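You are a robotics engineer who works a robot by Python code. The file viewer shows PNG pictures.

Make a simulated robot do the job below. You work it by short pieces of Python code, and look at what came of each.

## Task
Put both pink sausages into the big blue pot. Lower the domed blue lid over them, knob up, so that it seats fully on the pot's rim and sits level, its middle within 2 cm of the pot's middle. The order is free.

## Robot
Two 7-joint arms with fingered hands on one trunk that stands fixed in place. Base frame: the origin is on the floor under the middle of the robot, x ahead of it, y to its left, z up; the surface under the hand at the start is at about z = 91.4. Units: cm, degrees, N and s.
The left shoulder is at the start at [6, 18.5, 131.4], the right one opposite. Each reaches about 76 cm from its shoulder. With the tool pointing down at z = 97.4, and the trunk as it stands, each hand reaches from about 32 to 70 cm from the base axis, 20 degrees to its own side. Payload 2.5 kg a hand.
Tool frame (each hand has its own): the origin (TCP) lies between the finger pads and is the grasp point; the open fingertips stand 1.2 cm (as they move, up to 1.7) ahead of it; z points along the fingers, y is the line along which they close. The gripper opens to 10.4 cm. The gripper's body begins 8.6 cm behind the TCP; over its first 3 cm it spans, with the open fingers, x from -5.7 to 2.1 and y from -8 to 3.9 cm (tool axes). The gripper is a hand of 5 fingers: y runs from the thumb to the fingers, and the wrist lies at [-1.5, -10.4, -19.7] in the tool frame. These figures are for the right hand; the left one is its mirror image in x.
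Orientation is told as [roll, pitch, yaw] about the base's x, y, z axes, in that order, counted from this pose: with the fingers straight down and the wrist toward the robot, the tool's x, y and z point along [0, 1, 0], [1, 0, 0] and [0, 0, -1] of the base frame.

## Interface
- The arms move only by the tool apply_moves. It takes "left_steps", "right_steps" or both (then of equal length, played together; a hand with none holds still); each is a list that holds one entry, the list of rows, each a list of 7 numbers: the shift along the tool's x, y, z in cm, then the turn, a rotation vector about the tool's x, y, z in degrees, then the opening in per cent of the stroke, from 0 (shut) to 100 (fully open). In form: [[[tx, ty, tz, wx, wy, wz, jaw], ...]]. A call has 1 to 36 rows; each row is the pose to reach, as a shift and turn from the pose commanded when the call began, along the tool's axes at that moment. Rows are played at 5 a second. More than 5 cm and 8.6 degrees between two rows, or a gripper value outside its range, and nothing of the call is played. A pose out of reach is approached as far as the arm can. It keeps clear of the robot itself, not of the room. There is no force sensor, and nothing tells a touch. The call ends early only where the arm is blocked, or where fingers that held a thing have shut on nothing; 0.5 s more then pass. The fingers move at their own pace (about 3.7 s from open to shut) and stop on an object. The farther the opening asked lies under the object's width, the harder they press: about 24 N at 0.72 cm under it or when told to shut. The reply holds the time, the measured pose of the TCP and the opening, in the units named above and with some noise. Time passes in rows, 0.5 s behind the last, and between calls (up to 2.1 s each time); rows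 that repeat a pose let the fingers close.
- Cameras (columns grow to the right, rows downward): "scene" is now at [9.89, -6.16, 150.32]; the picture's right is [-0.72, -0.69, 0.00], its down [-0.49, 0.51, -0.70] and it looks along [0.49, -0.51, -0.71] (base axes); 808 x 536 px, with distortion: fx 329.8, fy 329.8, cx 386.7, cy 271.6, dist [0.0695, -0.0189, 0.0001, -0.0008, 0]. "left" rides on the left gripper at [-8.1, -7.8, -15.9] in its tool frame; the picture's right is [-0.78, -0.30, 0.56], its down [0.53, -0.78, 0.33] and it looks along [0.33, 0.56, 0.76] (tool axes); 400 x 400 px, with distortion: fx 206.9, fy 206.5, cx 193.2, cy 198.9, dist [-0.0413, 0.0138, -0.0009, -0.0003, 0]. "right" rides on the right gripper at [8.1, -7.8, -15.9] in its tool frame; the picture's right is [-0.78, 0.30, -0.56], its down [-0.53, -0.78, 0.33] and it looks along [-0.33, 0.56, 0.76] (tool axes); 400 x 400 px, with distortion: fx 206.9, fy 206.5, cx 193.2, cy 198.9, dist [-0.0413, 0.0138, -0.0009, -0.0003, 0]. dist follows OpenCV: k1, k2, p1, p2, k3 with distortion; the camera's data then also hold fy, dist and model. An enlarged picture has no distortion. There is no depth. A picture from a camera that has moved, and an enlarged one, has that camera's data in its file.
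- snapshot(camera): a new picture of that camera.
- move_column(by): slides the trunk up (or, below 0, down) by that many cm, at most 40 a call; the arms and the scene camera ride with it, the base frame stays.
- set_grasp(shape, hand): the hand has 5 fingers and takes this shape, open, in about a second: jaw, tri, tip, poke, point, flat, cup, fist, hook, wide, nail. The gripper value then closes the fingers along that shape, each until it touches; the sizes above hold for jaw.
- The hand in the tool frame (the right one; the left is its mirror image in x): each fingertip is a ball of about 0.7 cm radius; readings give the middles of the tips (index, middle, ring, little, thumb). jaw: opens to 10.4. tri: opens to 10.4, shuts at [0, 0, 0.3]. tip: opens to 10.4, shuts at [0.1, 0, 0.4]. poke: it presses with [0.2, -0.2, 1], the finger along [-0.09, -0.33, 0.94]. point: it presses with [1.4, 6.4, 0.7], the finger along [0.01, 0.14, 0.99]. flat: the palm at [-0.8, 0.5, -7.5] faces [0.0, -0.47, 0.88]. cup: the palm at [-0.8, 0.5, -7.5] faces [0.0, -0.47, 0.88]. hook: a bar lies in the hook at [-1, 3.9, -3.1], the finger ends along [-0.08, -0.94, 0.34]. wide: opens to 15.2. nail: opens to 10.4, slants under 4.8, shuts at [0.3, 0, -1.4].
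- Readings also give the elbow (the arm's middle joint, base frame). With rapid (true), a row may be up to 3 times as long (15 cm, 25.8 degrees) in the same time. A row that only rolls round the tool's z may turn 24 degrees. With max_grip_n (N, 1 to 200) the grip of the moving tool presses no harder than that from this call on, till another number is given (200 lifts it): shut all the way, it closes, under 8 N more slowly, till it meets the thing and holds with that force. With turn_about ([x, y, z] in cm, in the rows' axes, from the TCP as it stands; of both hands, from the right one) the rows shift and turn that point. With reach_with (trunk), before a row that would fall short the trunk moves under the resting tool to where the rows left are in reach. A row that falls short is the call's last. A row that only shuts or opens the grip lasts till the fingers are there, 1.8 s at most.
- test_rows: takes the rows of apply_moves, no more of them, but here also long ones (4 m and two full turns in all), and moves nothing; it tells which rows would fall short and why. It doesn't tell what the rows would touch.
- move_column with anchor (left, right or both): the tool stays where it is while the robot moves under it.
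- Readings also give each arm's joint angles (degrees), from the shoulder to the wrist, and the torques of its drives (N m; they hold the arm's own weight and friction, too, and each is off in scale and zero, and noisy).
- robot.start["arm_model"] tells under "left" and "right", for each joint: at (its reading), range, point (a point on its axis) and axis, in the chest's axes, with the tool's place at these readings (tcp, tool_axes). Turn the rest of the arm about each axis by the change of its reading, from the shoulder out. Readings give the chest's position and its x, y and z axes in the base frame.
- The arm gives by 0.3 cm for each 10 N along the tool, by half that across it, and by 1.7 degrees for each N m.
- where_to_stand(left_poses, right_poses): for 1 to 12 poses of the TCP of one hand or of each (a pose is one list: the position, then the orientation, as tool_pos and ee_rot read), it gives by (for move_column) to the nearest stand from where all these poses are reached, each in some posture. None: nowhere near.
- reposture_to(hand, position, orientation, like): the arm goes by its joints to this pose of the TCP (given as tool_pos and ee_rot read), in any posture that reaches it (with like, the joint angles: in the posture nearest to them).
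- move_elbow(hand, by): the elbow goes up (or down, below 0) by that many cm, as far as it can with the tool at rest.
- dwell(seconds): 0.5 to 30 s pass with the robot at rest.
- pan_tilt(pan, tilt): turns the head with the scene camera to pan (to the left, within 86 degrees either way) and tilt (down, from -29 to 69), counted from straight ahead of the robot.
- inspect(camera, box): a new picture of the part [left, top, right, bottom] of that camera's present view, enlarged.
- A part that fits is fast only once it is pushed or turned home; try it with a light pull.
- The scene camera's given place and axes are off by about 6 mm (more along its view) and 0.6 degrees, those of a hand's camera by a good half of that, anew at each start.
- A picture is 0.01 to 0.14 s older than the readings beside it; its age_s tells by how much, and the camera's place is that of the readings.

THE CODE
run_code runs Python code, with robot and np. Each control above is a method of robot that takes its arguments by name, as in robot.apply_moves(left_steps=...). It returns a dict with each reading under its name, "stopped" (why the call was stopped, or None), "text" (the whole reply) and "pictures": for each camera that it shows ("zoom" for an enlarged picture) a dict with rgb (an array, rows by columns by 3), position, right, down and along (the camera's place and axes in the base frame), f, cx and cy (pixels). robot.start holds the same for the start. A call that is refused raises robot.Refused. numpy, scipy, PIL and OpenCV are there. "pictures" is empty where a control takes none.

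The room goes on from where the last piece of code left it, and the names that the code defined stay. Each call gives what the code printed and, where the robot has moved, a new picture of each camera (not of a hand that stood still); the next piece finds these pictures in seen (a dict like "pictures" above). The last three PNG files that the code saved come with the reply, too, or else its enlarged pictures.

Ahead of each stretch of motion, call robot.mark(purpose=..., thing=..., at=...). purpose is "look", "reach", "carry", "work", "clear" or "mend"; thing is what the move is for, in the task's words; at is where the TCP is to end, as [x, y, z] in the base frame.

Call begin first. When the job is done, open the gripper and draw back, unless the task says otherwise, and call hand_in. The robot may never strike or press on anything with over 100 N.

Request:
begin()

```text
The code runs in /workdir/runs/start0.
clock: 0.0
left_tool_pos: [48.58, -1.51, 137.23]
left_ee_rot: [-0.1, 0.1, 0.0]
left_grip_width: 10.37
left_shape: jaw
left_fingertips: [[-0.58, 5.85, 0.34], [1.09, 5.9, 0.49], [2.86, 5.98, -0.02], [4.36, 5.72, -1.89], [0.08, -5.88, 0.16]]
left_joint angles: [105.2, 3.0, -51.6, 72.7, 54.8, -115.2, 54.0]
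left_joint torques: [7.39, 0.56, 2.51, 0.63, -0.72, 0.68, 0.0]
left_elbow: [31.87, 18.08, 139.55]
right_tool_pos: [31.49, -39.35, 135.97]
right_ee_rot: [0.0, 0.0, 0.0]
right_grip_width: 10.39
right_shape: jaw
right_fingertips: [[0.51, 5.82, 0.25], [-1.03, 5.94, 0.4], [-2.79, 5.83, -0.01], [-4.27, 5.68, -1.95], [0.04, -5.91, 0.17]]
right_joint angles: [7.8, 92.6, 49.2, 102.3, 96.8, -108.9, 15.1]
right_joint torques: [3.11, 8.91, 2.8, -0.52, -0.2, 0.69, 0.09]
right_elbow: [6.89, -45.31, 134.23]
trunk travel left (down, up): [-70.9, 23.1]
chest position: [0.02, 0.02, 131.45]
chest axes: [[1.0, 0.0002, 0.0], [-0.0002, 1.0, 0.0], [0.0, 0.0, 1.0]]
head pan, tilt: [-46.3, 45.3]
at 0 s; pictures: scene, right, left
```

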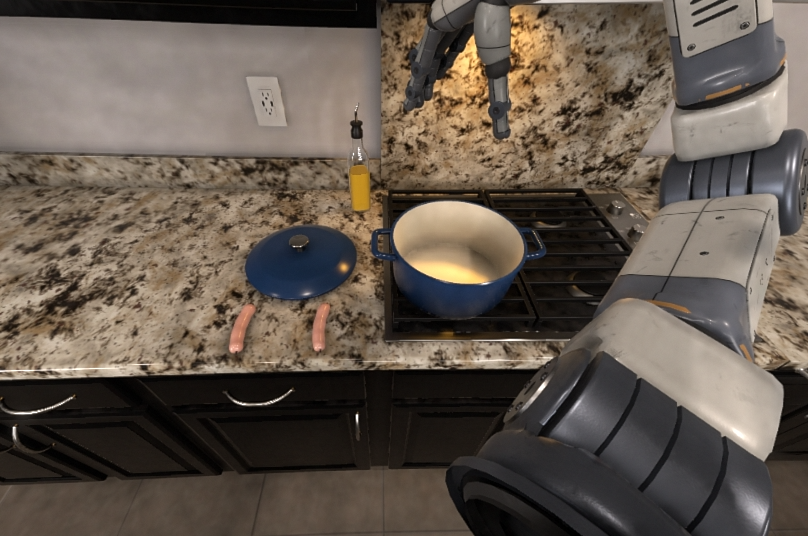

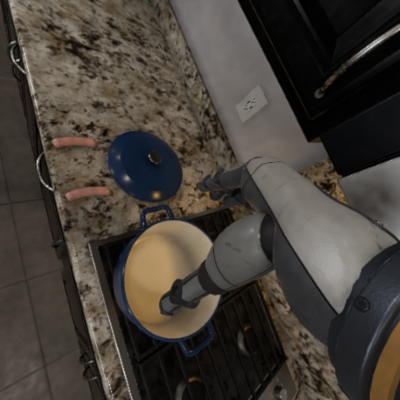

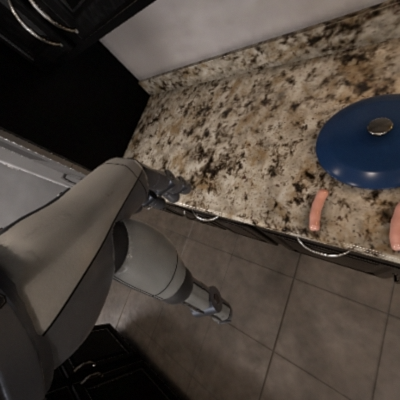

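```python
import numpy as np, cv2
from PIL import Image
S=robot.start
print(S.keys())
for k,v in S['pictures'].items():
    print(k,{a:(b if a!='rgb' else b.shape) for a,b in v.items()})
print(S['arm_model'])
Image.fromarray(S['pictures']['scene']['rgb']).resize((1616,1072),Image.LANCZOS).save('s.png')
z1=robot.inspect(camera='scene',box=[210,210,380,370]); 
z2=robot.inspect(camera='scene',box=[360,170,560,350]); 
print(z1['text'])
for k,v in z1['pictures'].items():
    print(k,{a:(b if a!='rgb' else b.shape) for a,b in v.items()})
Image.fromarray(z1['pictures']['zoom']['rgb']).save('z1.png')
Image.fromarray(z2['pictures']['zoom']['rgb']).save('z2.png')
```

```text
dict_keys(['stopped', 'text', 'clock', 'left_tool_pos', 'left_ee_rot', 'left_grip_width', 'left_shape', 'left_fingertips', 'left_joint angles', 'left_joint torques', 'left_elbow', 'right_tool_pos', 'right_ee_rot', 'right_grip_width', 'right_shape', 'right_fingertips', 'right_joint angles', 'right_joint torques', 'right_elbow', 'trunk travel left (down, up)', 'chest position', 'chest axes', 'head pan, tilt', 'pictures', 'arm_model'])
scene {'position': array([  9.89,  -6.16, 150.32]), 'right': array([-0.7233, -0.6906,  0.    ]), 'down': array([-0.4909,  0.5141, -0.7033]), 'along': array([ 0.4857, -0.5087, -0.7109]), 'f': 329.8, 'cx': 386.7, 'cy': 271.6, 'fy': 329.8, 'dist': array([ 0.0695, -0.0189,  0.0001, -0.0008,  0.    ]), 'model': 'radial', 'age_s': 0.02, 'rgb': (536, 808, 3)}
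right {'position': array([ 23.66, -31.34, 151.96]), 'right': array([ 0.2973, -0.7762,  0.556 ]), 'down': array([-0.7764, -0.5355, -0.3324]), 'along': array([ 0.5557, -0.3329, -0.7618]), 'f': 206.9, 'cx': 193.2, 'cy': 198.9, 'fy': 206.5, 'dist': array([-0.0413,  0.0138, -0.0009, -0.0003,  0.    ]), 'model': 'radial', 'age_s': 0.052, 'rgb': (400, 400, 3)}
left {'position': array([ 40.68,  -9.74, 153.05]), 'right': array([-0.2968, -0.7758, -0.5569]), 'down': array([-0.7774,  0.5349, -0.3309]), 'along': array([ 0.5545,  0.3347, -0.7619]), 'f': 206.9, 'cx': 193.2, 'cy': 198.9, 'fy': 206.5, 'dist': array([-0.0413,  0.0138, -0.0009, -0.0003,  0.    ]), 'model': 'radial', 'age_s': 0.025, 'rgb': (400, 400, 3)}
{'left': {'at': [105.2, 2.97, -51.65, 72.68, 54.85, -115.17, 54.0], 'range': [[-66.0, 170.0], [-23.0, 147.0], [-147.0, 147.0], [2.0, 144.0], [-164.0, 164.0], [-115.0, 115.0], [-172.0, 172.0]], 'point': [[6.0, 12.62, 0.0], [6.0, 18.5, 0.0], [13.8, 18.92, 2.12], [31.77, 18.33, 8.29], [35.09, 12.8, 13.91], [38.08, -0.15, 25.58], [41.39, -0.14, 21.18]], 'axis': [[0.0, -1.0, 0.0], [-0.2621, 0.0, 0.965], [-0.9637, -0.0517, -0.2618], [0.2365, -0.6196, -0.7484], [-0.169, 0.7323, -0.6597], [-0.6461, -0.5878, -0.4869], [-0.6018, -0.0001, 0.7987]], 'slides': [False, False, False, False, False, False, False], 'tcp': [48.52, -1.64, 5.85], 'tool_axes': [[-0.0001, 1.0, 0.0001], [1.0, 0.0001, 0.0], [0.0, 0.0001, -1.0]]}, 'right': {'at': [7.77, 92.59, 49.17, 102.29, 96.79, -108.89, 15.07], 'range': [[-66.0, 170.0], [-23.0, 147.0], [-147.0, 147.0], [2.0, 144.0], [-164.0, 164.0], [-115.0, 115.0], [-172.0, 172.0]], 'point': [[6.0, -12.62, 0.0], [6.0, -18.5, 0.0], [5.95, -26.59, 0.36], [6.92, -45.41, 2.88], [11.59, -45.3, 10.05], [21.04, -40.95, 24.35], [24.35, -40.94, 19.96]], 'axis': [[0.0, -1.0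, 0.0], [-0.9908, 0.0, -0.1351], [-0.0061, -0.999, 0.0447], [-0.838, 0.0295, 0.5449], [0.5344, 0.246, 0.8086], [0.2086, -0.9655, 0.1559], [0.6019, 0.0011, -0.7986]], 'slides': [False, False, False, False, False, False, False], 'tcp': [31.48, -39.42, 4.63], 'tool_axes': [[-0.0009, 1.0, 0.0006], [1.0, 0.0009, 0.0001], [0.0001, 0.0006, -1.0]]}}
3.38 times; it has an f, cx and cy of its own
zoom {'position': array([  9.89,  -6.16, 150.32]), 'right': array([-0.7233, -0.6906,  0.    ]), 'down': array([-0.4909,  0.5141, -0.7033]), 'along': array([ 0.4857, -0.5087, -0.7109]), 'f': 1115.9, 'cx': 708.3, 'cy': 207.8, 'age_s': 0.02, 'rgb': (539, 808, 3)}
at 0 s; pictures: s.png, z1.png, z2.png
```

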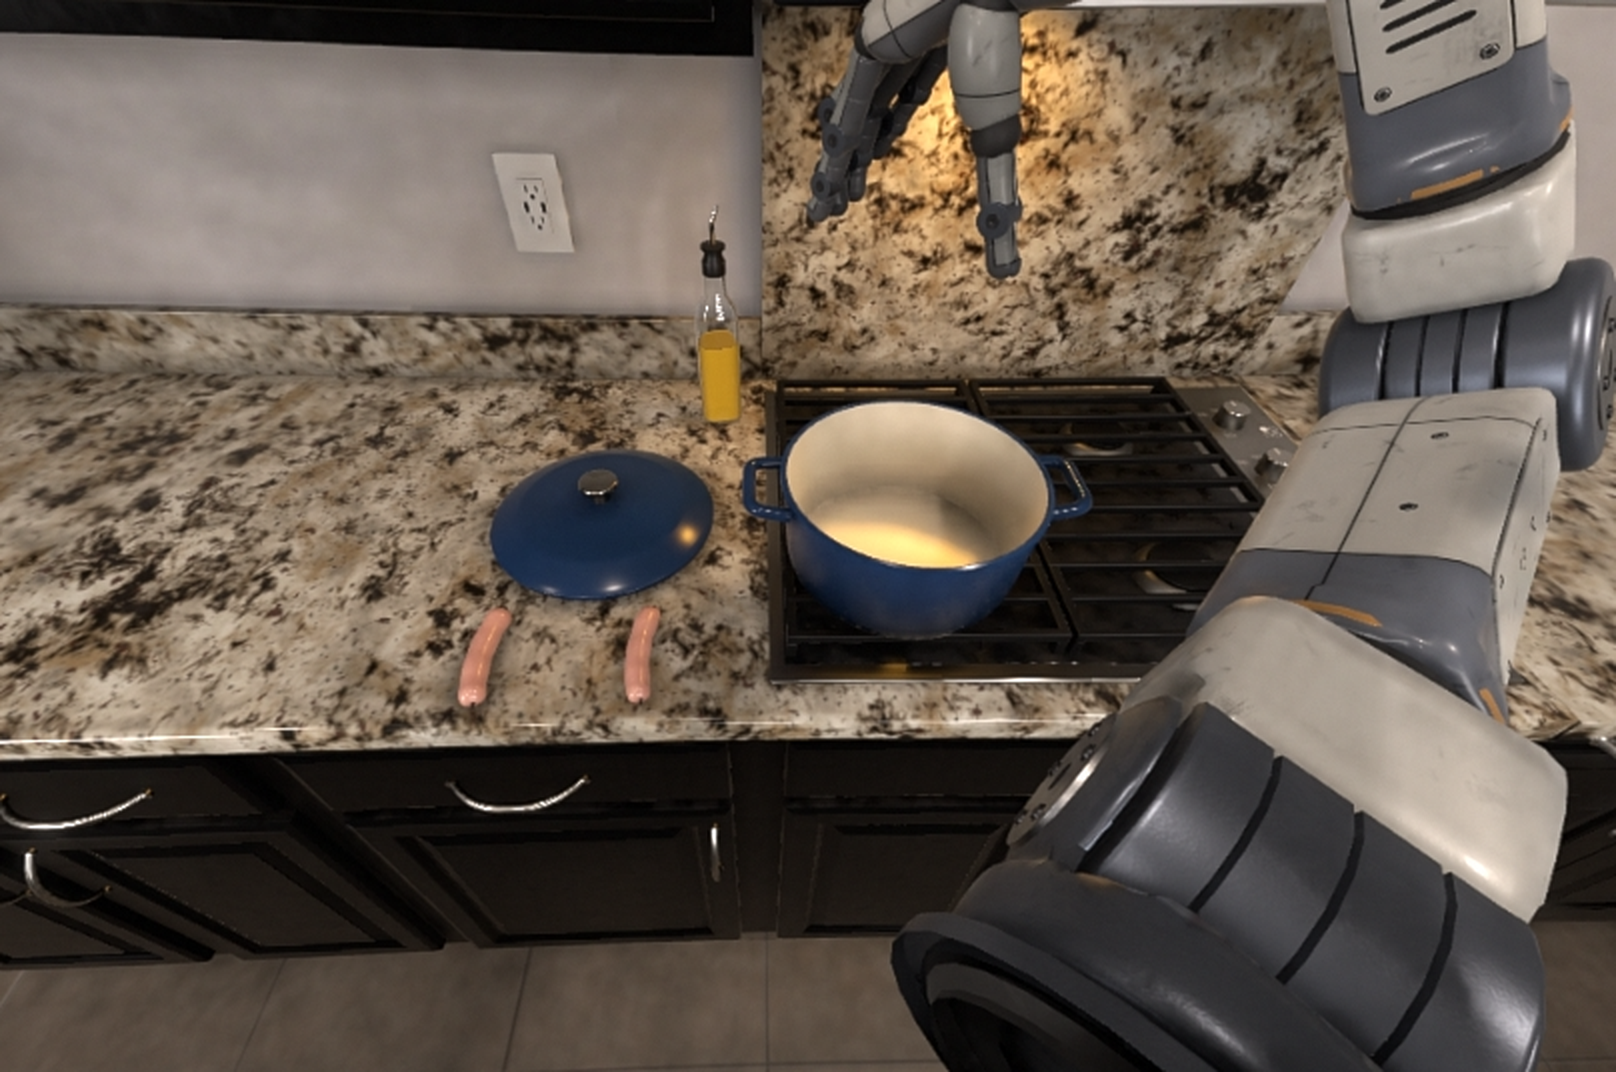

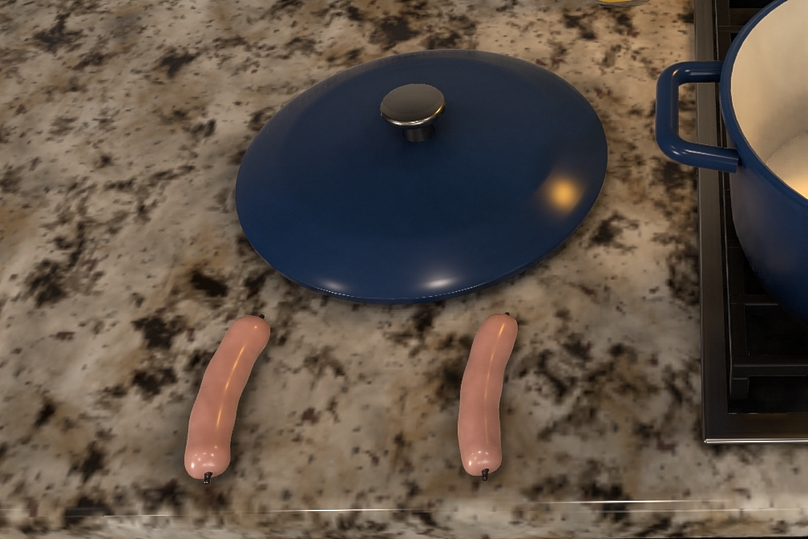

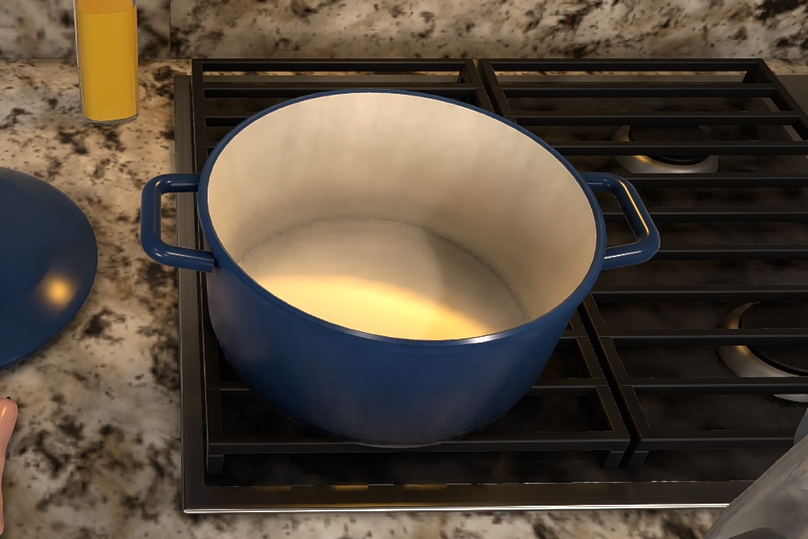

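```python
from scipy.spatial.transform import Rotation as Rot, Slerp
from scipy.optimize import least_squares
def ray(p,u,v):
    if 'dist' in p and p.get('dist') is not None:
        K=np.array([[p['f'],0,p['cx']],[0,p.get('fy',p['f']),p['cy']],[0,0,1]])
        x,y=cv2.undistortPoints(np.array([[[u,v]]],float),K,np.array(p['dist']))[0,0]
    else:
        x,y=(u-p['cx'])/p['f'],(v-p['cy'])/p['f']
    d=x*p['right']+y*p['down']+p['along']
    return np.array(p['position'],float),d/np.linalg.norm(d)
def onz(p,u,v,z):
    o,d=ray(p,u,v); return o+d*(z-o[2])/d[2]
def proj(p,P):
    P=np.atleast_2d(P)-p['position']
    x=P@p['right']/(P@p['along']); y=P@p['down']/(P@p['along'])
    if p.get('dist') is not None:
        k1,k2,p1,p2,k3=p['dist']; r=x*x+y*y; s=1+k1*r+k2*r*r+k3*r**3
        x,y=x*s+2*p1*x*y+p2*(r+2*x*x), y*s+p1*(r+2*y*y)+2*p2*x*y
    return np.c_[p['cx']+p['f']*x,p['cy']+p.get('fy',p['f'])*y]
def tri(*obs):
    A=np.zeros((3,3));b=np.zeros(3);rs=[]
    for p,u,v in obs:
        o,d=ray(p,u,v);M=np.eye(3)-np.outer(d,d);A+=M;b+=M@o;rs.append((M,o))
    P=np.linalg.solve(A,b)
    return P,[round(float(np.linalg.norm(M@(P-o))),2) for M,o in rs]
def zoom(cam,box,name=None):
    p=robot.inspect(camera=cam,box=box)['pictures']['zoom']
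    if name:
        im=Image.fromarray(p['rgb'])
        if im.size[0]<500: im=im.resize((im.size[0]*2,im.size[1]*2),Image.LANCZOS)
        im.save(name)
    return p
Z1=z1['pictures']['zoom'];Z2=z2['pictures']['zoom']
R1=zoom('right',[40,95,190,245],'r1.png')
R2=zoom('right',[95,200,255,360],'r2.png')
L1=zoom('left',[245,90,400,245],'l1.png')
print(R1['rgb'].shape)
```

```text
(400, 400, 3)
at 0 s; pictures: r1.png, r2.png, l1.png
```

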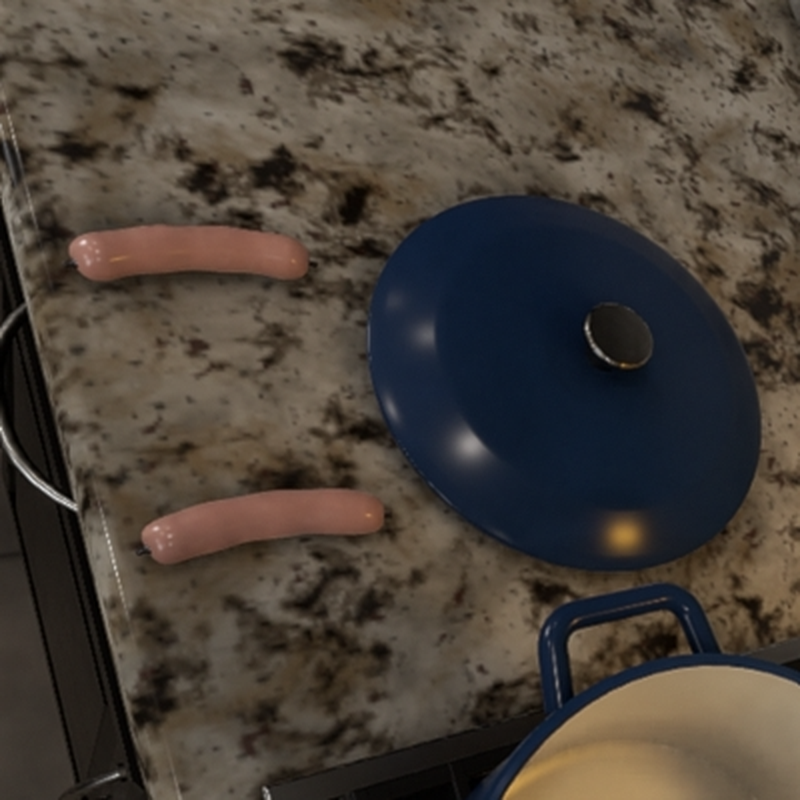

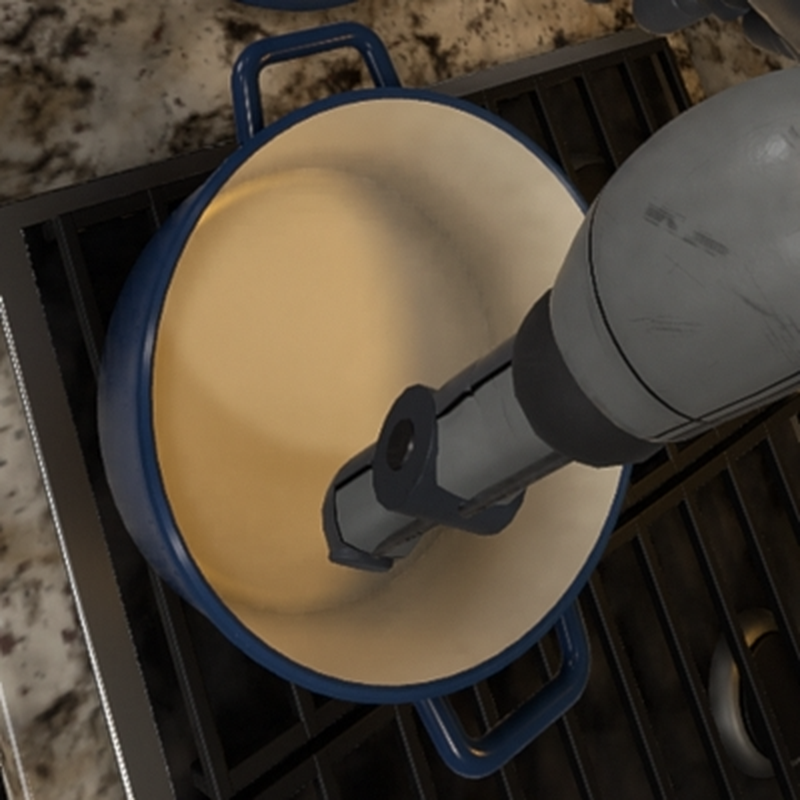

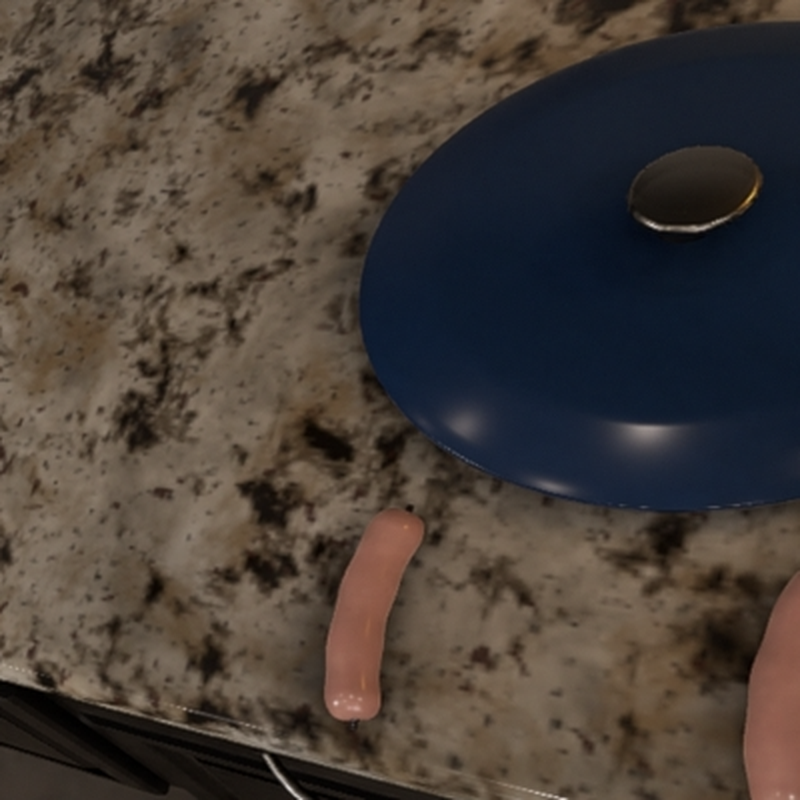

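```python
h=lambda p,u,v:(p,(u-0.5)/2,(v-0.5)/2)
print('knob top',tri((Z1,412,103),h(R1,620,335),h(L1,695,187)))
print('A near',tri((Z1,207,480),h(R1,71,263),h(L1,354,724)))
print('A far',tri((Z1,262,316),h(R1,314,264),h(L1,410,509)))
print('B near',tri((Z1,485,476),h(R1,140,551)))
print('B far',tri((Z1,507,314),h(R1,388,515)))
print('stove corner',tri((Z1,704,441),h(R1,266,790)))
K=zoom('scene',[268,222,332,265],'k.png')
SA=zoom('scene',[215,296,345,360],'sa.png')
PZ=zoom('scene',[368,190,552,325],'pz.png')
```

```text
knob top (array([ 67.11515651, -36.424283  ,  99.2435874 ]), [0.66, 0.38, 0.44])
A near (array([ 54.33873791, -11.59492376,  93.34699935]), [0.73, 0.51, 0.58])
A far (array([ 62.58902298, -20.07336253,  93.62528636]), [0.66, 0.46, 0.49])
B near (array([ 44.01470147, -22.73373835,  91.46629664]), [0.15, 0.15])
B far (array([ 52.77457994, -31.54220934,  91.52562021]), [0.15, 0.15])
stove corner (array([ 36.72908101, -34.17238805,  90.22279541]), [0.21, 0.21])
at 0 s; pictures: k.png, sa.png, pz.png
```

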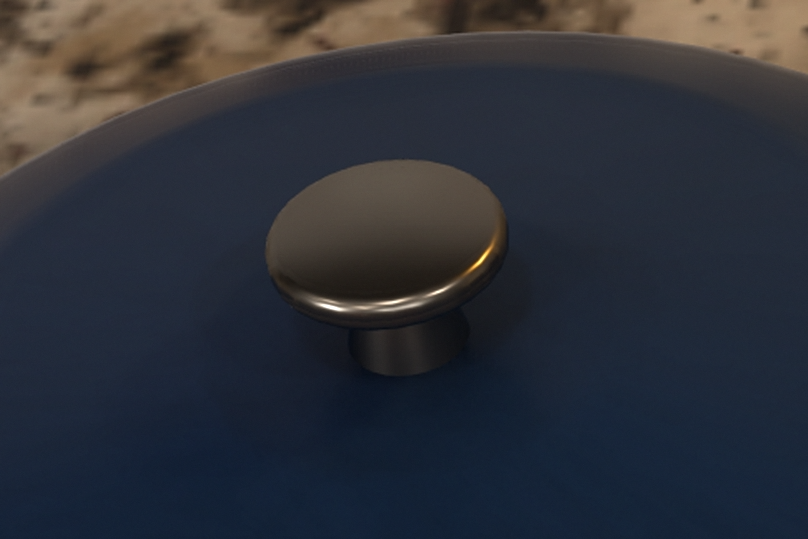

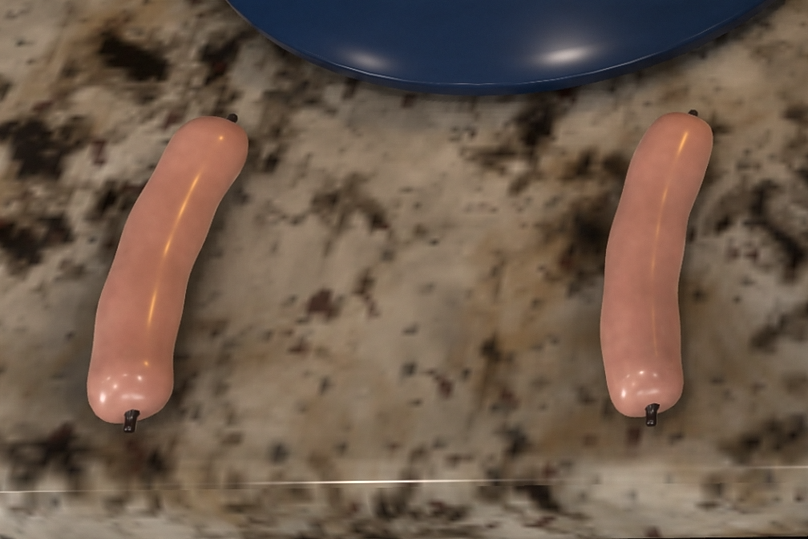

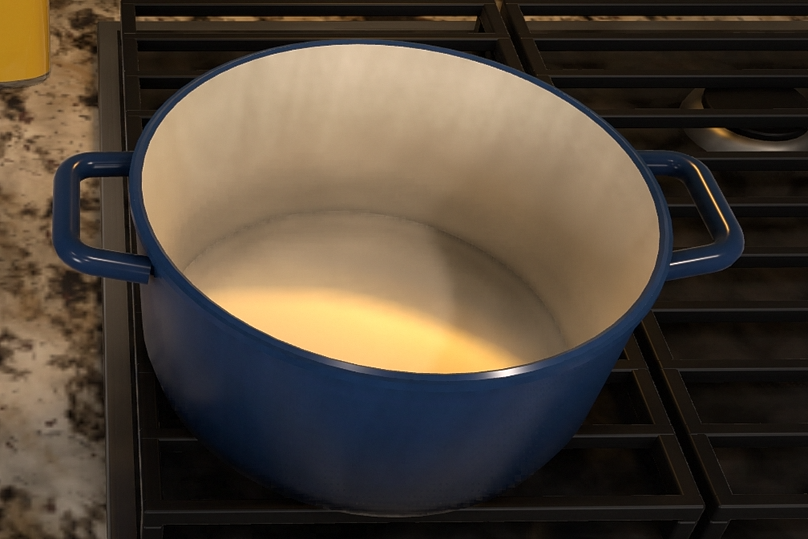

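```python
def ortho(p,x0,x1,y0,y1,z=91.4,res=0.1):
    xs=np.arange(x1,x0,-res);ys=np.arange(y1,y0,-res)
    X,Y=np.meshgrid(xs,ys,indexing='ij')
    P=np.c_[X.ravel(),Y.ravel(),np.full(X.size,z)]
    uv=proj(p,P); uv[((P-p['position'])@p['along'])<1]=-100
    uv=uv.reshape(X.shape+(2,)).astype(np.float32)
    im=cv2.remap(p['rgb'],uv[...,0],uv[...,1],cv2.INTER_CUBIC)
    H,W=p['rgb'].shape[:2]
    m=(uv[...,0]>3)&(uv[...,0]<W-4)&(uv[...,1]>3)&(uv[...,1]<H-4)
    return im,m,uv
views={'scene':[zoom('scene',[150,180,400,375]),zoom('scene',[0,180,250,380]),Z1],
 'right':[zoom('right',[20,0,220,200]),R1,zoom('right',[45,190,235,390])],
 'left':[L1,zoom('left',[130,40,400,270]),zoom('left',[150,70,310,230])]}
sift=cv2.SIFT_create(contrastThreshold=0.02)
def feats(p):
    im,m,uv=ortho(p,20,125,-70,40,res=0.15)
    g=cv2.createCLAHE(2,(8,8)).apply(cv2.cvtColor(im,cv2.COLOR_RGB2GRAY))
    k,d=sift.detectAndCompute(g,cv2.erode(m.astype(np.uint8),np.ones((15,15))))
    P=np.array([[125-q.pt[1]*0.15,40-q.pt[0]*0.15,91.4] for q in k])
    return P,d
F={c:[feats(p) for p in v] for c,v in views.items()}
def match(Fa,Fb,maxd=4):
    out=[]
    for Pa,da in Fa:
        for Pb,db in Fb:
            for m,n in cv2.BFMatcher().knnMatch(da,db,k=2):
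                if m.distance<0.7*n.distance and np.linalg.norm(Pa[m.queryIdx]-Pb[m.trainIdx])<maxd: out.append((Pa[m.queryIdx],Pb[m.trainIdx]))
    out=np.array(out)
    Hm,inl=cv2.findHomography(out[:,0,:2],out[:,1,:2],cv2.RANSAC,0.15)
    return out[inl.ravel()>0]
M={}
for a,b in [('scene','right'),('scene','left'),('right','left')]:
    M[a,b]=match(F[a],F[b]); d=M[a,b][:,1]-M[a,b][:,0]
    print(a,b,len(d),d.mean(0),d.std(0),M[a,b][:,0].min(0),M[a,b][:,0].max(0))
HT=zoom('scene',[385,50,535,150],'ht.png')
R0=np.array([[0,1,0],[1,0,0],[0,0,-1.]]).T
def Rm(rpy): return Rot.from_euler('xyz',rpy,degrees=True).as_matrix()@R0
tips=np.array(S['right_tool_pos'])+np.array(S['right_fingertips'])@Rm(S['right_ee_rot']).T
im=HT['rgb'].copy()
for P,(u,v) in zip(tips,proj(HT,tips)):
    cv2.circle(im,(int(u),int(v)),int(0.7*HT['f']/((P-HT['position'])@HT['along'])),(0,255,0),1)
print(proj(HT,tips))
Image.fromarray(im).save('ht.png')
```

```text
scene right 7364 [-0.61408399 -0.62331815  0.        ] [0.42834055 0.13834015 0.        ] [ 31.72829895 -68.28596497  91.4       ] [123.91487179  22.02841682  91.4       ]
scene left 10365 [-1.73394389 -0.80994388  0.        ] [0.41961615 0.15981347 0.        ] [ 46.41894226 -58.16290588  91.4       ] [124.39061313  22.65592155  91.4       ]
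right left 7786 [-0.95453991 -0.18241774  0.        ] [0.06933735 0.06794154 0.        ] [ 46.37869568 -58.66105347  91.4       ] [124.26830153  20.4673912   91.4       ]
[[131.89523854 291.52795223]
 [171.93690182 279.46298858]
 [225.87881616 242.10508256]
 [279.36340015 135.6304548 ]
 [609.75221156 433.36742352]]
at 0 s; pictures: ht.png
```

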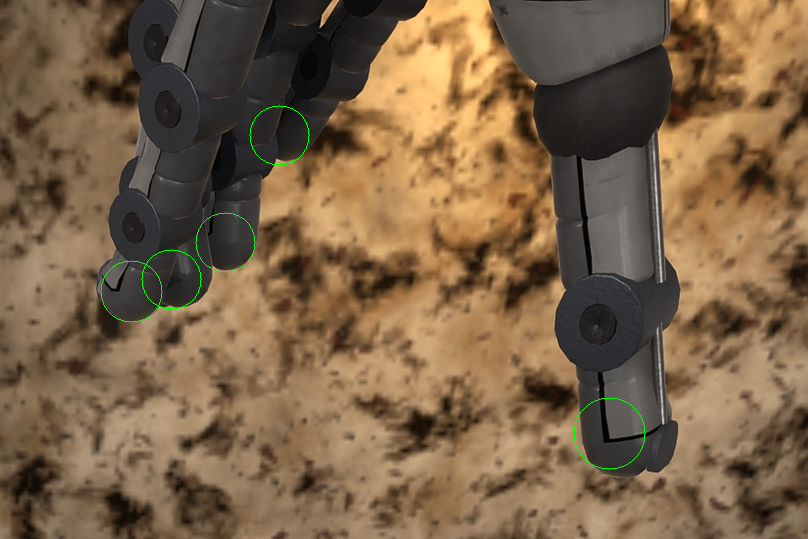

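```python
def corr(p,c):
    q=dict(p); A=np.c_[p['right'],p['down'],p['along']]
    B=A@Rot.from_rotvec(np.radians(c[3:6])).as_matrix()
    q['position']=p['position']+A@c[:3]; q['right'],q['down'],q['along']=B.T
    return q
P0=S['pictures']; names=['scene','right','left']
def camdirs(p,P):
    A=np.c_[p['right'],p['down'],p['along']]; return (P-p['position'])@A
def hit(p,D,z):
    d=D@np.c_[p['right'],p['down'],p['along']].T
    return p['position']+d*((z-p['position'][2])/d[:,2])[:,None]
rng=np.random.default_rng(0)
obs=[]
for (a,b),m in M.items():
    m=m[rng.choice(len(m),200,replace=False)]
    obs.append((a,P0[a],camdirs(P0[a],m[:,0]),b,P0[b],camdirs(P0[b],m[:,1])))
tipuv=np.array([[130,290],[178,279],[228,241],[283,135],[614,440]])
def res(x):
    C={n:x[6*i:6*i+6] for i,n in enumerate(names)}; z=x[18]
    r=[]
    for a,pa,Da,b,pb,Db in obs:
        r.append(((hit(corr(pa,C[a]),Da,z)-hit(corr(pb,C[b]),Db,z))[:,:2]/0.25).ravel())
    r.append(C['scene']/np.array([.35,.35,.6,.35,.35,.35]))
    for n in names[1:]: r.append(C[n]/np.array([.22,.22,.35,.22,.22,.22]))
    r.append([(z-91.4)/0.6])
    r.append(((proj(corr(HT,C['scene']),tips)-tipuv)/8).ravel())
    return np.concatenate(r)
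sol=least_squares(res,np.r_[np.zeros(18),91.4]);x=sol.x
np.set_printoptions(precision=2,suppress=True)
sd=np.sqrt(np.diag(np.linalg.inv(sol.jac.T@sol.jac)))
print(x[:18].reshape(3,6),x[18],sd[18],sol.cost,np.std(sol.fun[:1200])*.25)
C={n:x[6*i:6*i+6] for i,n in enumerate(names)};ZT=x[18]
cs=lambda p:corr(p,C['scene']);cr=lambda p:corr(p,C['right']);cl=lambda p:corr(p,C['left'])
print('knob top',tri((cs(Z1),412,103),h(cr(R1),620,335),h(cl(L1),695,187)))
print('A near',tri((cs(Z1),207,480),h(cr(R1),71,263),h(cl(L1),354,724)))
print('A far',tri((cs(Z1),262,316),h(cr(R1),314,264),h(cl(L1),410,509)))
print('B near',tri((cs(Z1),485,476),h(cr(R1),140,551)))
print('B far',tri((cs(Z1),507,314),h(cr(R1),388,515)))
print('stove corner',tri((cs(Z1),704,441),h(cr(R1),266,790)))
```

```text
[[-0.07 -0.23  0.5  -0.02  0.42 -0.54]
 [-0.29  0.24  0.01  0.1  -0.02 -0.1 ]
 [-0.15 -0.1   0.58  0.11 -0.07  0.  ]] 91.65399655044637 0.3734743769642099 19.710486845948452 0.037085267630641225
knob top (array([ 67.54, -36.62,  98.5 ]), [0.05, 0.02, 0.04])
A near (array([ 54.56, -11.65,  92.66]), [0.06, 0.09, 0.06])
A far (array([ 62.89, -20.16,  92.91]), [0.03, 0.04, 0.07])
B near (array([ 43.07, -22.91,  92.87]), [0.0, 0.0])
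B far (array([ 51.61, -31.46,  92.91]), [0.01, 0.01])
stove corner (array([ 36.  , -34.04,  91.78]), [0.07, 0.07])
at 0 s; pictures: none, as the robot has not moved
```

```python
def contour(mask,pt=None):
    cs_,_=cv2.findContours(mask.astype(np.uint8),cv2.RETR_EXTERNAL,cv2.CHAIN_APPROX_NONE)
    if pt is not None: cs_=[c for c in cs_ if cv2.pointPolygonTest(c,pt,False)>0]
    return max(cs_,key=cv2.contourArea)[:,0,:].astype(float)
def blue(p,t=4):
    a=cv2.GaussianBlur(p['rgb'].astype(np.float32),(0,0),0.7); return (a[...,2]-a[...,0])>t
def radial_edges(p,c,test,rmax=500,n=180):
    out=[]
    for a in np.linspace(0,2*np.pi,n,endpoint=False):
        for r in np.arange(5,rmax,0.5):
            u,v=c[0]+r*np.cos(a),c[1]+r*np.sin(a)
            if not(0<=u<test.shape[1]-1 and 0<=v<test.shape[0]-1):break
            if test[int(round(v)),int(round(u))]: out.append((u,v));break
    return np.array(out)
def fitcirc(obs,x0,fixz=None):
    O=[(np.array(p['position']),np.array([ray(p,u,v)[1] for u,v in e])) for p,e in obs]
    def f(x):
        z=x[2] if fixz is None else fixz
        return np.concatenate([np.linalg.norm((o+d*((z-o[2])/d[:,2])[:,None])[:,:2]-x[:2],axis=1)-x[3] for o,d in O])
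    s=least_squares(f,x0,loss='cauchy',f_scale=0.08); return s.x,np.median(abs(s.fun))
e1=radial_edges(PZ,(400,200),blue(PZ)); e2=radial_edges(R2,(140,170),blue(R2))
print('pot inner',fitcirc([(cs(PZ),e1),(cr(R2),e2)],[35,-45,110,12]))
e3=radial_edges(Z1,(420,200),~blue(Z1,0)); e4=radial_edges(R1,(270,195),~blue(R1,0)); e5=radial_edges(L1,(300,150),~blue(L1,0))
print('lid',fitcirc([(cs(Z1),e3),(cr(R1),e4),(cl(L1),e5)],[67,-36,93,13]))
for z in (98.1,):
    a,b=onz(cs(K),265,255,z),onz(cs(K),509,232,z); print('knob',a,b,np.linalg.norm(a-b),(a+b)/2)
kb=np.array([(349,345),(353,360),(370,372),(400,376),(435,370),(460,355),(470,335)])
for z in (94.5,95,95.5,96): print('stem base',z,fitcirc([(cs(K),kb)],[67,-36,z,1],z))
kk=np.array([(265,255),(275,213),(310,181),(360,162),(400,159),(450,166),(490,189),(509,232),(497,275),(460,307),(420,322),(375,329),(325,323),(285,300)])
for z in (97.8,98.1,98.4): print('knob',z,fitcirc([(cs(K),kk)],[67,-36,z,2],z))
for nm,pts in dict(A=[(88,385),(173,385),(112,265),(190,275),(165,150),(245,160)],B=[(608,385),(683,385),(605,262),(683,262),(635,150),(712,155)]).items():
    Q=np.array([onz(cs(SA),u,v,92.85) for u,v in pts]).reshape(3,2,3)
    print(nm,Q.mean(1),np.linalg.norm(Q[:,0]-Q[:,1],axis=1))
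fl=np.array([(187,268),(215,240),(260,219),(320,209),(380,214),(440,231),(490,256),(530,288),(560,328)])
for z in (95,96,97,98): print('pot floor',z,fitcirc([(cs(PZ),fl)],[35,-45,z,10],z))
print('bottle',onz(cs(P0['scene']),361,207,91.6))
print('edge',onz(cs(SA),0,491,91.6),onz(cs(SA),800,467,91.6))
print('wall',onz(cs(P0['scene']),100,186,91.6),onz(cs(P0['scene']),340,189,91.6))
```

```text
pot inner (array([ 35.49, -53.85, 108.  ,  12.86]), np.float64(0.026724075400053948))
lid (array([ 67.66, -36.54,  92.54,  13.68]), np.float64(0.07962002725912054))
knob [ 69.03 -34.78  98.1 ] [ 66.25 -38.48  98.1 ] 4.628357476430857 [ 67.64 -36.63  98.1 ]
stem base 94.5 (array([-8461.36,  4746.25,    94.5 ,  9779.12]), np.float64(0.3028591873480764))
stem base 95 (array([-7843.66, 11337.  ,    95.  , 13854.41]), np.float64(0.28712282365813735))
stem base 95.5 (array([ 67.85, -36.75,  95.44,   1.19]), np.float64(0.014757834202205))
stem base 96 (array([ 67.32, -36.48,  95.9 ,   1.18]), np.float64(0.014628551718380844))
knob 97.8 (array([ 68.02, -36.81,  97.78,   2.52]), np.float64(0.06001793801043376))
knob 98.1 (array([ 67.69, -36.63,  98.14,   2.5 ]), np.float64(0.05981210400855508))
knob 98.4 (array([ 67.36, -36.46,  98.4 ,   2.49]), np.float64(0.05960312546940716))
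A [[ 55.66 -12.32  92.85]
 [ 59.15 -14.96  92.85]
 [ 62.16 -18.66  92.85]] [2.64 2.68 2.88]
B [[ 44.14 -23.51  92.85]
 [ 47.88 -26.38  92.85]
 [ 50.77 -29.93  92.85]] [2.35 2.56 2.68]
pot floor 95 (array([ 36.25, -55.02,  95.01,  12.09]), np.float64(0.04449112199424299))
pot floor 96 (array([ 35.78, -54.14,  96.01,  11.87]), np.float64(0.04424414607192162))
pot floor 97 (array([ 35.31, -53.26,  97.  ,  11.65]), np.float64(0.04400051333683308))
pot floor 98 (array([ 34.84, -52.38,  97.59,  11.43]), np.float64(0.04376206035588304))
bottle [ 74.81 -63.41  91.6 ]
edge [56.07 -7.79 91.6 ] [ 39.12 -25.4   91.6 ]
wall [139.53 -13.34  91.6 ] [ 87.12 -65.56  91.6 ]
at 0 s; pictures: none, as the robot has not moved
```

```python
POT=np.array([35.49,-53.85,108.0]);KNOB=np.array([67.65,-36.6,98.05])
Hn=tri((cs(PZ),72,253),h(cr(R2),250,58));Hf=tri((cs(PZ),73,168),h(cr(R2),360,36));print(Hn,Hf)
Hn=Hn[0];Hf=Hf[0]
AM=S['arm_model']['right']
def fk(q,chest=np.array([0,0,131.4])):
    R=np.eye(3);t=np.zeros(3);pts=[]
    for i in range(7):
        p=np.array(AM['point'][i]);a=np.array(AM['axis'][i]);a=a/np.linalg.norm(a)
        pts.append(R@p+t+chest)
        Ri=Rot.from_rotvec(a*np.radians(q[i]-AM['at'][i])).as_matrix()
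        t=R@(p-Ri@p)+t;R=R@Ri
    return R@np.array(AM['tcp'])+t+chest,R@np.array(AM['tool_axes']).T,np.array(pts)
def ori(yaw,ty=0,tx=0):
    # yaw about base z, then tilt about tool y, then tool x
    return Rm([0,0,yaw])@Rot.from_euler('y',ty,degrees=True).as_matrix()@Rot.from_euler('x',tx,degrees=True).as_matrix()
def rpy(R): return Rot.from_matrix(R@R0.T).as_euler('xyz',degrees=True)
CUR=dict(p=np.array([31.49,-39.38,136.0]),R=Rm([0,0,0]),j=100.)
from scipy.interpolate import CubicSpline,PchipInterpolator
def plan(wps,v=3.5,w=6.0,nmin=2,start=None):
    st=start or CUR
    P=np.array([st['p']]+[np.array(a[0],float) for a in wps]);Rs=Rot.from_matrix([st['R']]+[a[1] for a in wps]);J=[st['j']]+[a[2] for a in wps]
    d=np.maximum(np.linalg.norm(np.diff(P,axis=0),axis=1)/v,np.degrees((Rs[:-1].inv()*Rs[1:]).magnitude())/w)+1e-6
    s=np.r_[0,np.cumsum(d)];f=PchipInterpolator(s,P);sl=Slerp(s,Rs)
    n=max(nmin,int(np.ceil(s[-1]))+2)
    wt=np.minimum(1,np.minimum(np.arange(1,n+1),np.arange(n,0,-1))/3.);ss=np.clip(np.cumsum(wt)/wt.sum()*s[-1],0,s[-1])
    return [(f(t),sl(t).as_matrix(),float(np.interp(t,s,J))) for t in ss]
def torows(poses,start=None):
    st=start or CUR
    return [[*map(float,st['R'].T@(p-st['p'])),*map(float,np.degrees(Rot.from_matrix(st['R'].T@R).as_rotvec())),float(j)] for p,R,j in poses]
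def show(r):
    for k in ['stopped','clock','right_tool_pos','right_ee_rot','right_grip_width','right_fingertips','right_joint angles','right_joint torques','right_elbow','chest position']: print(k,r.get(k))
def play(poses,**kw):
    global LAST
    r=robot.apply_moves(right_steps=[torows(poses)],**kw);LAST=r
    if r['stopped']:
        print(r['text']);CUR.update(p=np.array(r['right_tool_pos']),R=Rm(r['right_ee_rot']),j=poses[-1][2])
    else: CUR.update(p=np.array(poses[-1][0]),R=poses[-1][1],j=poses[-1][2])
    show(r);print('cmd',CUR['p'],rpy(CUR['R']));return r
def segd(P,a,b):
    t=np.clip(((P-a)@(b-a))/((b-a)@(b-a)),0,1);return np.linalg.norm(P-a-t[:,None]*(b-a),axis=1).min()
ang=np.linspace(0,2*np.pi,90)
u=(Hn+Hf)/2-POT;u[2]=0;u/=np.linalg.norm(u)
OB=np.r_[POT+13.3*np.c_[np.cos(ang),np.sin(ang),0*ang],np.linspace(Hn,Hf,10),np.linspace(Hn,Hn-4*u,6),np.linspace(Hf,Hf-4*u,6)]
for yaw,ty in [(45,0),(45,-10),(42,-12),(40,-15),(45,10)]:
    R=ori(yaw,ty);p=np.array([47.6,-26.1,93.2])
    W=p+R@[-1.5,-10.4,-19.7];Hb=p+R@[-1.5,-2.4,-9]
    print(yaw,ty,W,segd(OB,W,Hb),R.T@(Hn-p))
RB=ori(43,-12)
pl=plan([([44.5,-26.5,113],RB,62),([46.6,-25.1,101],RB,58)])
print(len(pl),robot.test_rows(right_steps=[torows(pl)])['text'])
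for nm,p,R in [('A',[59,-14.8,93.2],ori(45,-8)),('pot',[35.5,-53.8,98],ori(10)),('k0',[67.65,-36.6,97.3],ori(-16)),('k1',[67.65,-36.6,97.3],ori(-16,0,-10)),('k2',[67.65,-36.6,97.3],ori(-50,20)),('k3',[67.65,-36.6,97.3],ori(20,-30))]:
    print(nm,np.array(p)+R@[-1.5,-10.4,-19.7],robot.where_to_stand(right_poses=[[*p,*map(float,rpy(R))]])['text'])
```

```text
(array([ 44.87, -40.14, 106.44]), [0.09, 0.09]) (array([ 49.19, -44.64, 106.73]), [0.0, 0.0])
45 0 [ 41.31 -34.51 112.9 ] 8.219051432168962 [ -8.   -11.86 -13.24]
45 -10 [ 38.87 -32.08 112.86] 9.987414416904395 [-10.18 -11.86 -11.65]
42 -12 [ 38.11 -31.11 112.78] 10.718554447971968 [-11.17 -11.42 -11.16]
40 -15 [ 37.29 -29.99 112.62] 11.562567710112829 [-12.12 -11.12 -10.46]
45 10 [ 43.71 -36.92 112.34] 5.9414449795739745 [ -5.58 -11.86 -14.43]
14 every row is in reach
right fingertips at the last pose, as now bent (base frame): [[50.5, -20.8, 100.6], [51.7, -21.9, 100.8], [52.8, -23.1, 101.6], [53.4, -24.0, 103.8], [42.3, -29.2, 100.8]]
A [ 50.76 -21.27 112.92] by: -20.0
pot [ 25.52 -57.08 117.7 ] by: -10.0
k0 [ 57.24 -35.18 117.  ] by: None
k1 [ 54.1  -34.28 114.89] by: None
k2 [ 54.72 -33.87 115.3 ] by: None
k3 [ 54.95 -32.12 115.11] by: None
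at 0 s; pictures: scene
```

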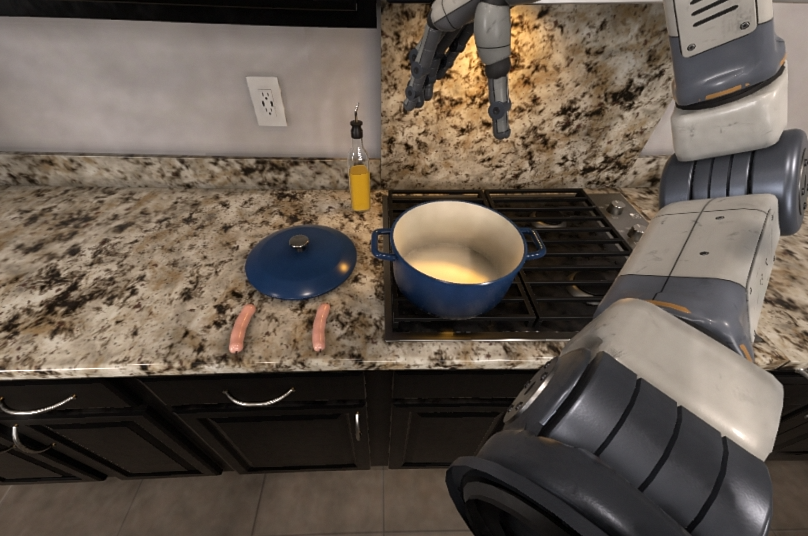

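```python
rg=np.array(AM['range'])
for q4 in (2,10,20,30,40,50,60):
    q=np.array(AM['at']);q[3]=q4;_,_,pts=fk(q);print(q4,round(np.linalg.norm(pts[5]-pts[1]),2),end='; ')
print()
def iks(p,R,cz=131.4,n=25):
    out=[]
    for i in range(n):
        q0=rng.uniform(rg[:,0]*.8+1,rg[:,1]*.8)
        def f(q):
            a,B,_=fk(q,np.array([0,0,cz]));return np.r_[a-p,20*Rot.from_matrix(B.T@R).as_rotvec()]
        s=least_squares(f,q0,bounds=(rg[:,0],rg[:,1]),max_nfev=60)
        if s.cost<1e-3: out.append((s.x,fk(s.x,np.array([0,0,cz]))[2][3]))
    return out
kp=np.array([67.65,-36.6,97.3])
for a in [(-16,0,0),(-16,0,-10),(-16,0,-20),(-16,0,-30),(-50,20,0),(-60,30,0),(20,-30,0),(30,-45,0),(-50,20,-10),(15,-25,-15)]:
    R=ori(*a);W=kp+R@[-1.5,-10.4,-19.7]
    print(a,W,round(np.linalg.norm(W[:2]-[6,-18.5]),1),robot.where_to_stand(right_poses=[[*kp,*map(float,rpy(R))]])['text'])
    print('   ',robot.test_rows(right_steps=[torows([(kp+[-10,3,15],R,60),(kp,R,60)])])['text'].split('right fingertips')[0])
for a in [(45,-8,0),(45,-12,0),(40,-15,0)]:
    R=ori(*a);p=np.array([59,-14.8,93.2])
    print(a,robot.test_rows(right_steps=[torows([(p+[-5,-5,15],R,60),(p,R,60)])])['text'].split('right fingertips')[0])
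```

```text
2 53.07; 10 53.16; 20 52.9; 30 52.24; 40 51.18; 50 49.73; 60 47.91; 
(-16, 0, 0) [ 57.24 -35.18 117.  ] 53.9 by: None
    right hand would fall short: row 2 (row 2: joint 1, 2 at its end (1 is at the shoulder); short by 11.5 cm and 0.0 degrees; no clear posture reaches the last pose from here; with reach_with the robot looks for a place from which the rows are in reach)

(-16, 0, -10) [ 54.1  -34.28 114.89] 50.6 by: None
    right hand would fall short: row 2 (row 2: joint 1, 2 at its end (1 is at the shoulder); short by 9.9 cm and 0.0 degrees; another posture of the arm reaches the last pose; with reach_with the robot looks for a place from which the rows are in reach)

(-16, 0, -20) [ 51.37 -33.49 112.25] 47.8 by: -20.0
    every row is in reach

(-16, 0, -30) [ 49.11 -32.84 109.16] 45.4 by: -20.0
    every row is in reach

(-50, 20, 0) [ 54.72 -33.87 115.3 ] 51.1 by: None
    right hand would fall short: row 2 (row 2: joint 1, 2 at its end (1 is at the shoulder); short by 10.2 cm and 0.0 degrees; the last pose is in reach with the trunk moved by -5.0 cm; with reach_with the robot looks for a place from which the rows are in reach)

(-60, 30, 0) [ 52.79 -33.17 113.61] 49.0 by: -20.0
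    every row is in reach

(20, -30, 0) [ 54.95 -32.12 115.11] 50.8 by: None
    right hand would fall short: row 2 (row 2: joint 1, 2 at its end (1 is at the shoulder); short by 10.6 cm and 0.0 degrees; the last pose is in reach with the trunk moved by -5.0 cm; with reach_with the robot looks for a place from which the rows are in reach)

(30, -45, 0) [ 52.21 -30.65 112.29] 47.8 by: -20.0
    right hand would fall short: row 2 (row 2: joint 1, 2 at its end (1 is at the shoulder); short by 10.5 cm and 0.0 degrees; another posture of the arm reaches the last pose; with reach_with the robot looks for a place from which the rows are in reach)

(-50, 20, -10) [ 53.18 -30.91 113.32] 48.8 by: -20.0
    every row is in reach

(15, -25, -15) [ 51.59 -35.16 112.74] 48.5 by: -20.0
    every row is in reach

(45, -8, 0) right hand would fall short: row 2 (row 2: joint 1, 2 at its end (1 is at the shoulder); short by 11.5 cm and 0.0 degrees; another posture of the arm reaches the last pose; with reach_with the robot looks for a place from which the rows are in reach)

(45, -12, 0) right hand would fall short: row 2 (row 2: joint 1, 2 at its end (1 is at the shoulder); short by 11.1 cm and 0.0 degrees; another posture of the arm reaches the last pose; with reach_with the robot looks for a place from which the rows are in reach)

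(40, -15, 0) right hand would fall short: row 2 (row 2: joint 1, 2 at its end (1 is at the shoulder); short by 11.1 cm and 0.0 degrees; another posture of the arm reaches the last pose; with reach_with the robot looks for a place from which the rows are in reach)
at 0 s; pictures: scene
```

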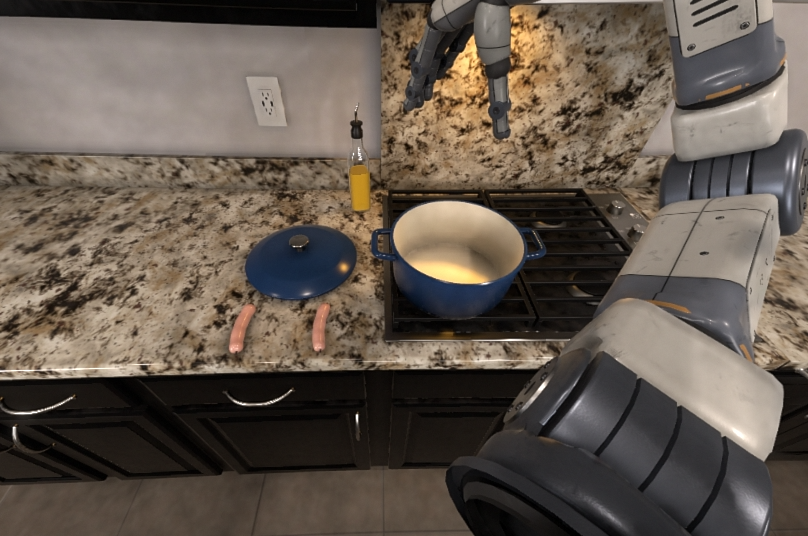

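```python
def tt(seq): return robot.test_rows(right_steps=[torows([(np.array(p,float),R,60) for p,R in seq])])['text'].split('right fingertips')[0]
RA=ori(45,-8);RP=ori(15)
seq=[([44.5,-26.5,113],RB),([47.6,-26.1,93.2],RB),([46,-28,114],RB),([35.5,-53.8,114],RP),([35.5,-53.8,98],RP),([35.5,-53.8,114],RP),([52,-22,113],RA),([59,-14.8,93.2],RA)]
print(tt(seq))
for nm,p,R,cz in [('preB',[46.4,-25.2,103],RB,131.4),('B',[47.6,-26.1,93.2],RB,131.4),('A',[59,-14.8,93.2],RA,131.4),('potup',[35.5,-53.8,114],RP,131.4),('pot',[35.5,-53.8,98],RP,131.4),('k',kp,ori(-16,0,-10),120)]:
    o=[a for a in iks(np.array(p),R,cz,30) if a[0][1]<90];o.sort(key=lambda a:a[1][2])
    print(nm)
    for q,e in o[::max(1,len(o)//7)]: print('  ',q.round(0),e.round(1))
```

```text
every row is in reach

preB
   [  20.   12.   16.  108. -147.   99.  129.] [ 16.6 -24.8 107.3]
   [ 16.  31.   3. 108.  47. -86. -35.] [ 14.3 -32.6 109.9]
   [ 23.  58. -23. 108.  62. -63. -19.] [ 13.5 -40.9 118.2]
   [  35.   67.  -43.  108. -113.   53.  167.] [ 14.  -42.8 122.6]
   [ 47.  71. -58. 108.  69. -48. -10.] [ 14.5 -43.4 125. ]
   [  60.   72.  -74.  108. -109.   43.  172.] [ 15.  -43.7 127. ]
   [  85.   73. -103.  108.   73.  -36.   -4.] [ 15.8 -43.7 130.1]
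   [106. -22. 129. 108. 123.  72.  36.] [ 30.9  -9.8 137.4]
B
   [ 16.   3.  24.  93.  26. -85. -69.] [ 15.3 -20.6 106.1]
   [ 15.  46. -21.  93.  56. -54. -33.] [ 12.8 -37.4 113.3]
   [ 18.  51. -28.  93.  59. -50. -29.] [ 13.3 -38.8 115. ]
   [ 26.  57. -42.  93.  62. -43. -24.] [ 14.2 -40.4 117.8]
   [ 39.  62. -62.  93.  65. -35. -17.] [ 15.7 -41.6 121.1]
   [  48.   64.  -75.   93. -113.   30.  166.] [ 16.5 -41.9 122.8]
   [ 59.  65. -89.  93.  68. -26. -10.] [ 17.5 -42.  124.5]
   [  63.   65.  -94.   93. -112.   25.  172.] [ 17.8 -42.  125.1]
   [  88.   60. -128.   93. -116.   13. -172.] [ 20.8 -41.1 129.6]
A
   [ 40.   6.  -4.  57.  29. -66. -51.] [ 24.7 -21.1 112. ]
   [ 40.   8.  -7.  57.  32. -65. -49.] [ 24.7 -21.8 112.1]
   [ 54.  28. -60.  57.  68. -45. -30.] [ 26.5 -29.7 117.7]
   [ 58.  30. -70.  57.  74. -41. -28.] [ 27.1 -30.3 119.1]
   [ 63.  31. -80.  57.  81. -37. -26.] [ 27.7 -30.7 120.7]
   [  73.   31. -102.   57.   97.  -28.  -26.] [ 29.1 -30.6 124. ]
   [ 87. -17. 135.  57. 114.  46.  66.] [ 32.1 -12.  128.7]
potup
   [  29.   50.   47.   76. -133.  114.  129.] [ 15.1 -40.2 117.9]
   [  19.   56.   43.   76.   61. -106.  -46.] [ 11.8 -41.8 118.8]
   [  5.  64.  42.  76.  74. -97. -42.] [  8.4 -43.3 120.9]
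   [-64.  79.  76.  76. -73.  71. 138.] [  3.3 -45.4 129.6]
   [ 119.   29.  106.   76.  -89.  -85. -118.] [ 26.3 -33.1 141.8]
   [170.  54. 136.  76.  14.  47.  93.] [ 10.  -41.1 145.8]
   [141.  37. 121.  76.  62.  64.  67.] [ 19.7 -36.2 146.7]
pot
   [   2.   47.   40.   68. -115.   82.  122.] [  8.1 -39.2 114.1]
   [  43.   26.   78.   68.   -0. -104.  -92.] [ 22.2 -32.3 114.7]
   [ -8.  56.  32.  68.  80. -72. -55.] [  5.7 -41.4 116.9]
   [-13.  60.  28.  68.  87. -67. -54.] [  4.9 -42.4 118.6]
   [ 59.  26.  94.  68. 154. 101.  73.] [ 26.2 -31.9 119.3]
   [-65.  87.  35.  68. -40.  40. 111.] [  6.3 -45.5 129.7]
   [-66.  87.  36.  68. 141. -40. -69.] [  6.3 -45.5 129.8]
k
   [ 62.  17.   6.  43.   3. -59.  -1.] [ 29.7 -26.6 109.7]
   [ 63.  14.  15.  43.  -3. -59.  -6.] [ 30.1 -25.4 109.7]
   [ 66.  32. -37.  43.  34. -54.  17.] [ 28.3 -31.7 112. ]
   [ 69.  34. -45.  43.  40. -52.  19.] [ 28.1 -32.3 112.8]
   [ 75.  -1.  66.  42. 137.  51. 152.] [ 32.4 -19.9 114. ]
   [  73.   37.  -59.   43. -131.   49. -156.] [ 28.  -33.2 114.3]
   [ 80.  -2.  80.  43. -53. -47. -33.] [ 32.7 -19.3 115.7]
   [ 78.  38. -73.  43.  57. -45.  27.] [ 28.  -33.7 115.8]
   [ 88.  -2. 100.  43. -69. -40. -38.] [ 33.  -19.3 118.6]
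   [ 99.   3. 134.  43.  80.  27. 139.] [ 32.8 -21.4 122.8]
at 0 s; pictures: scene
```

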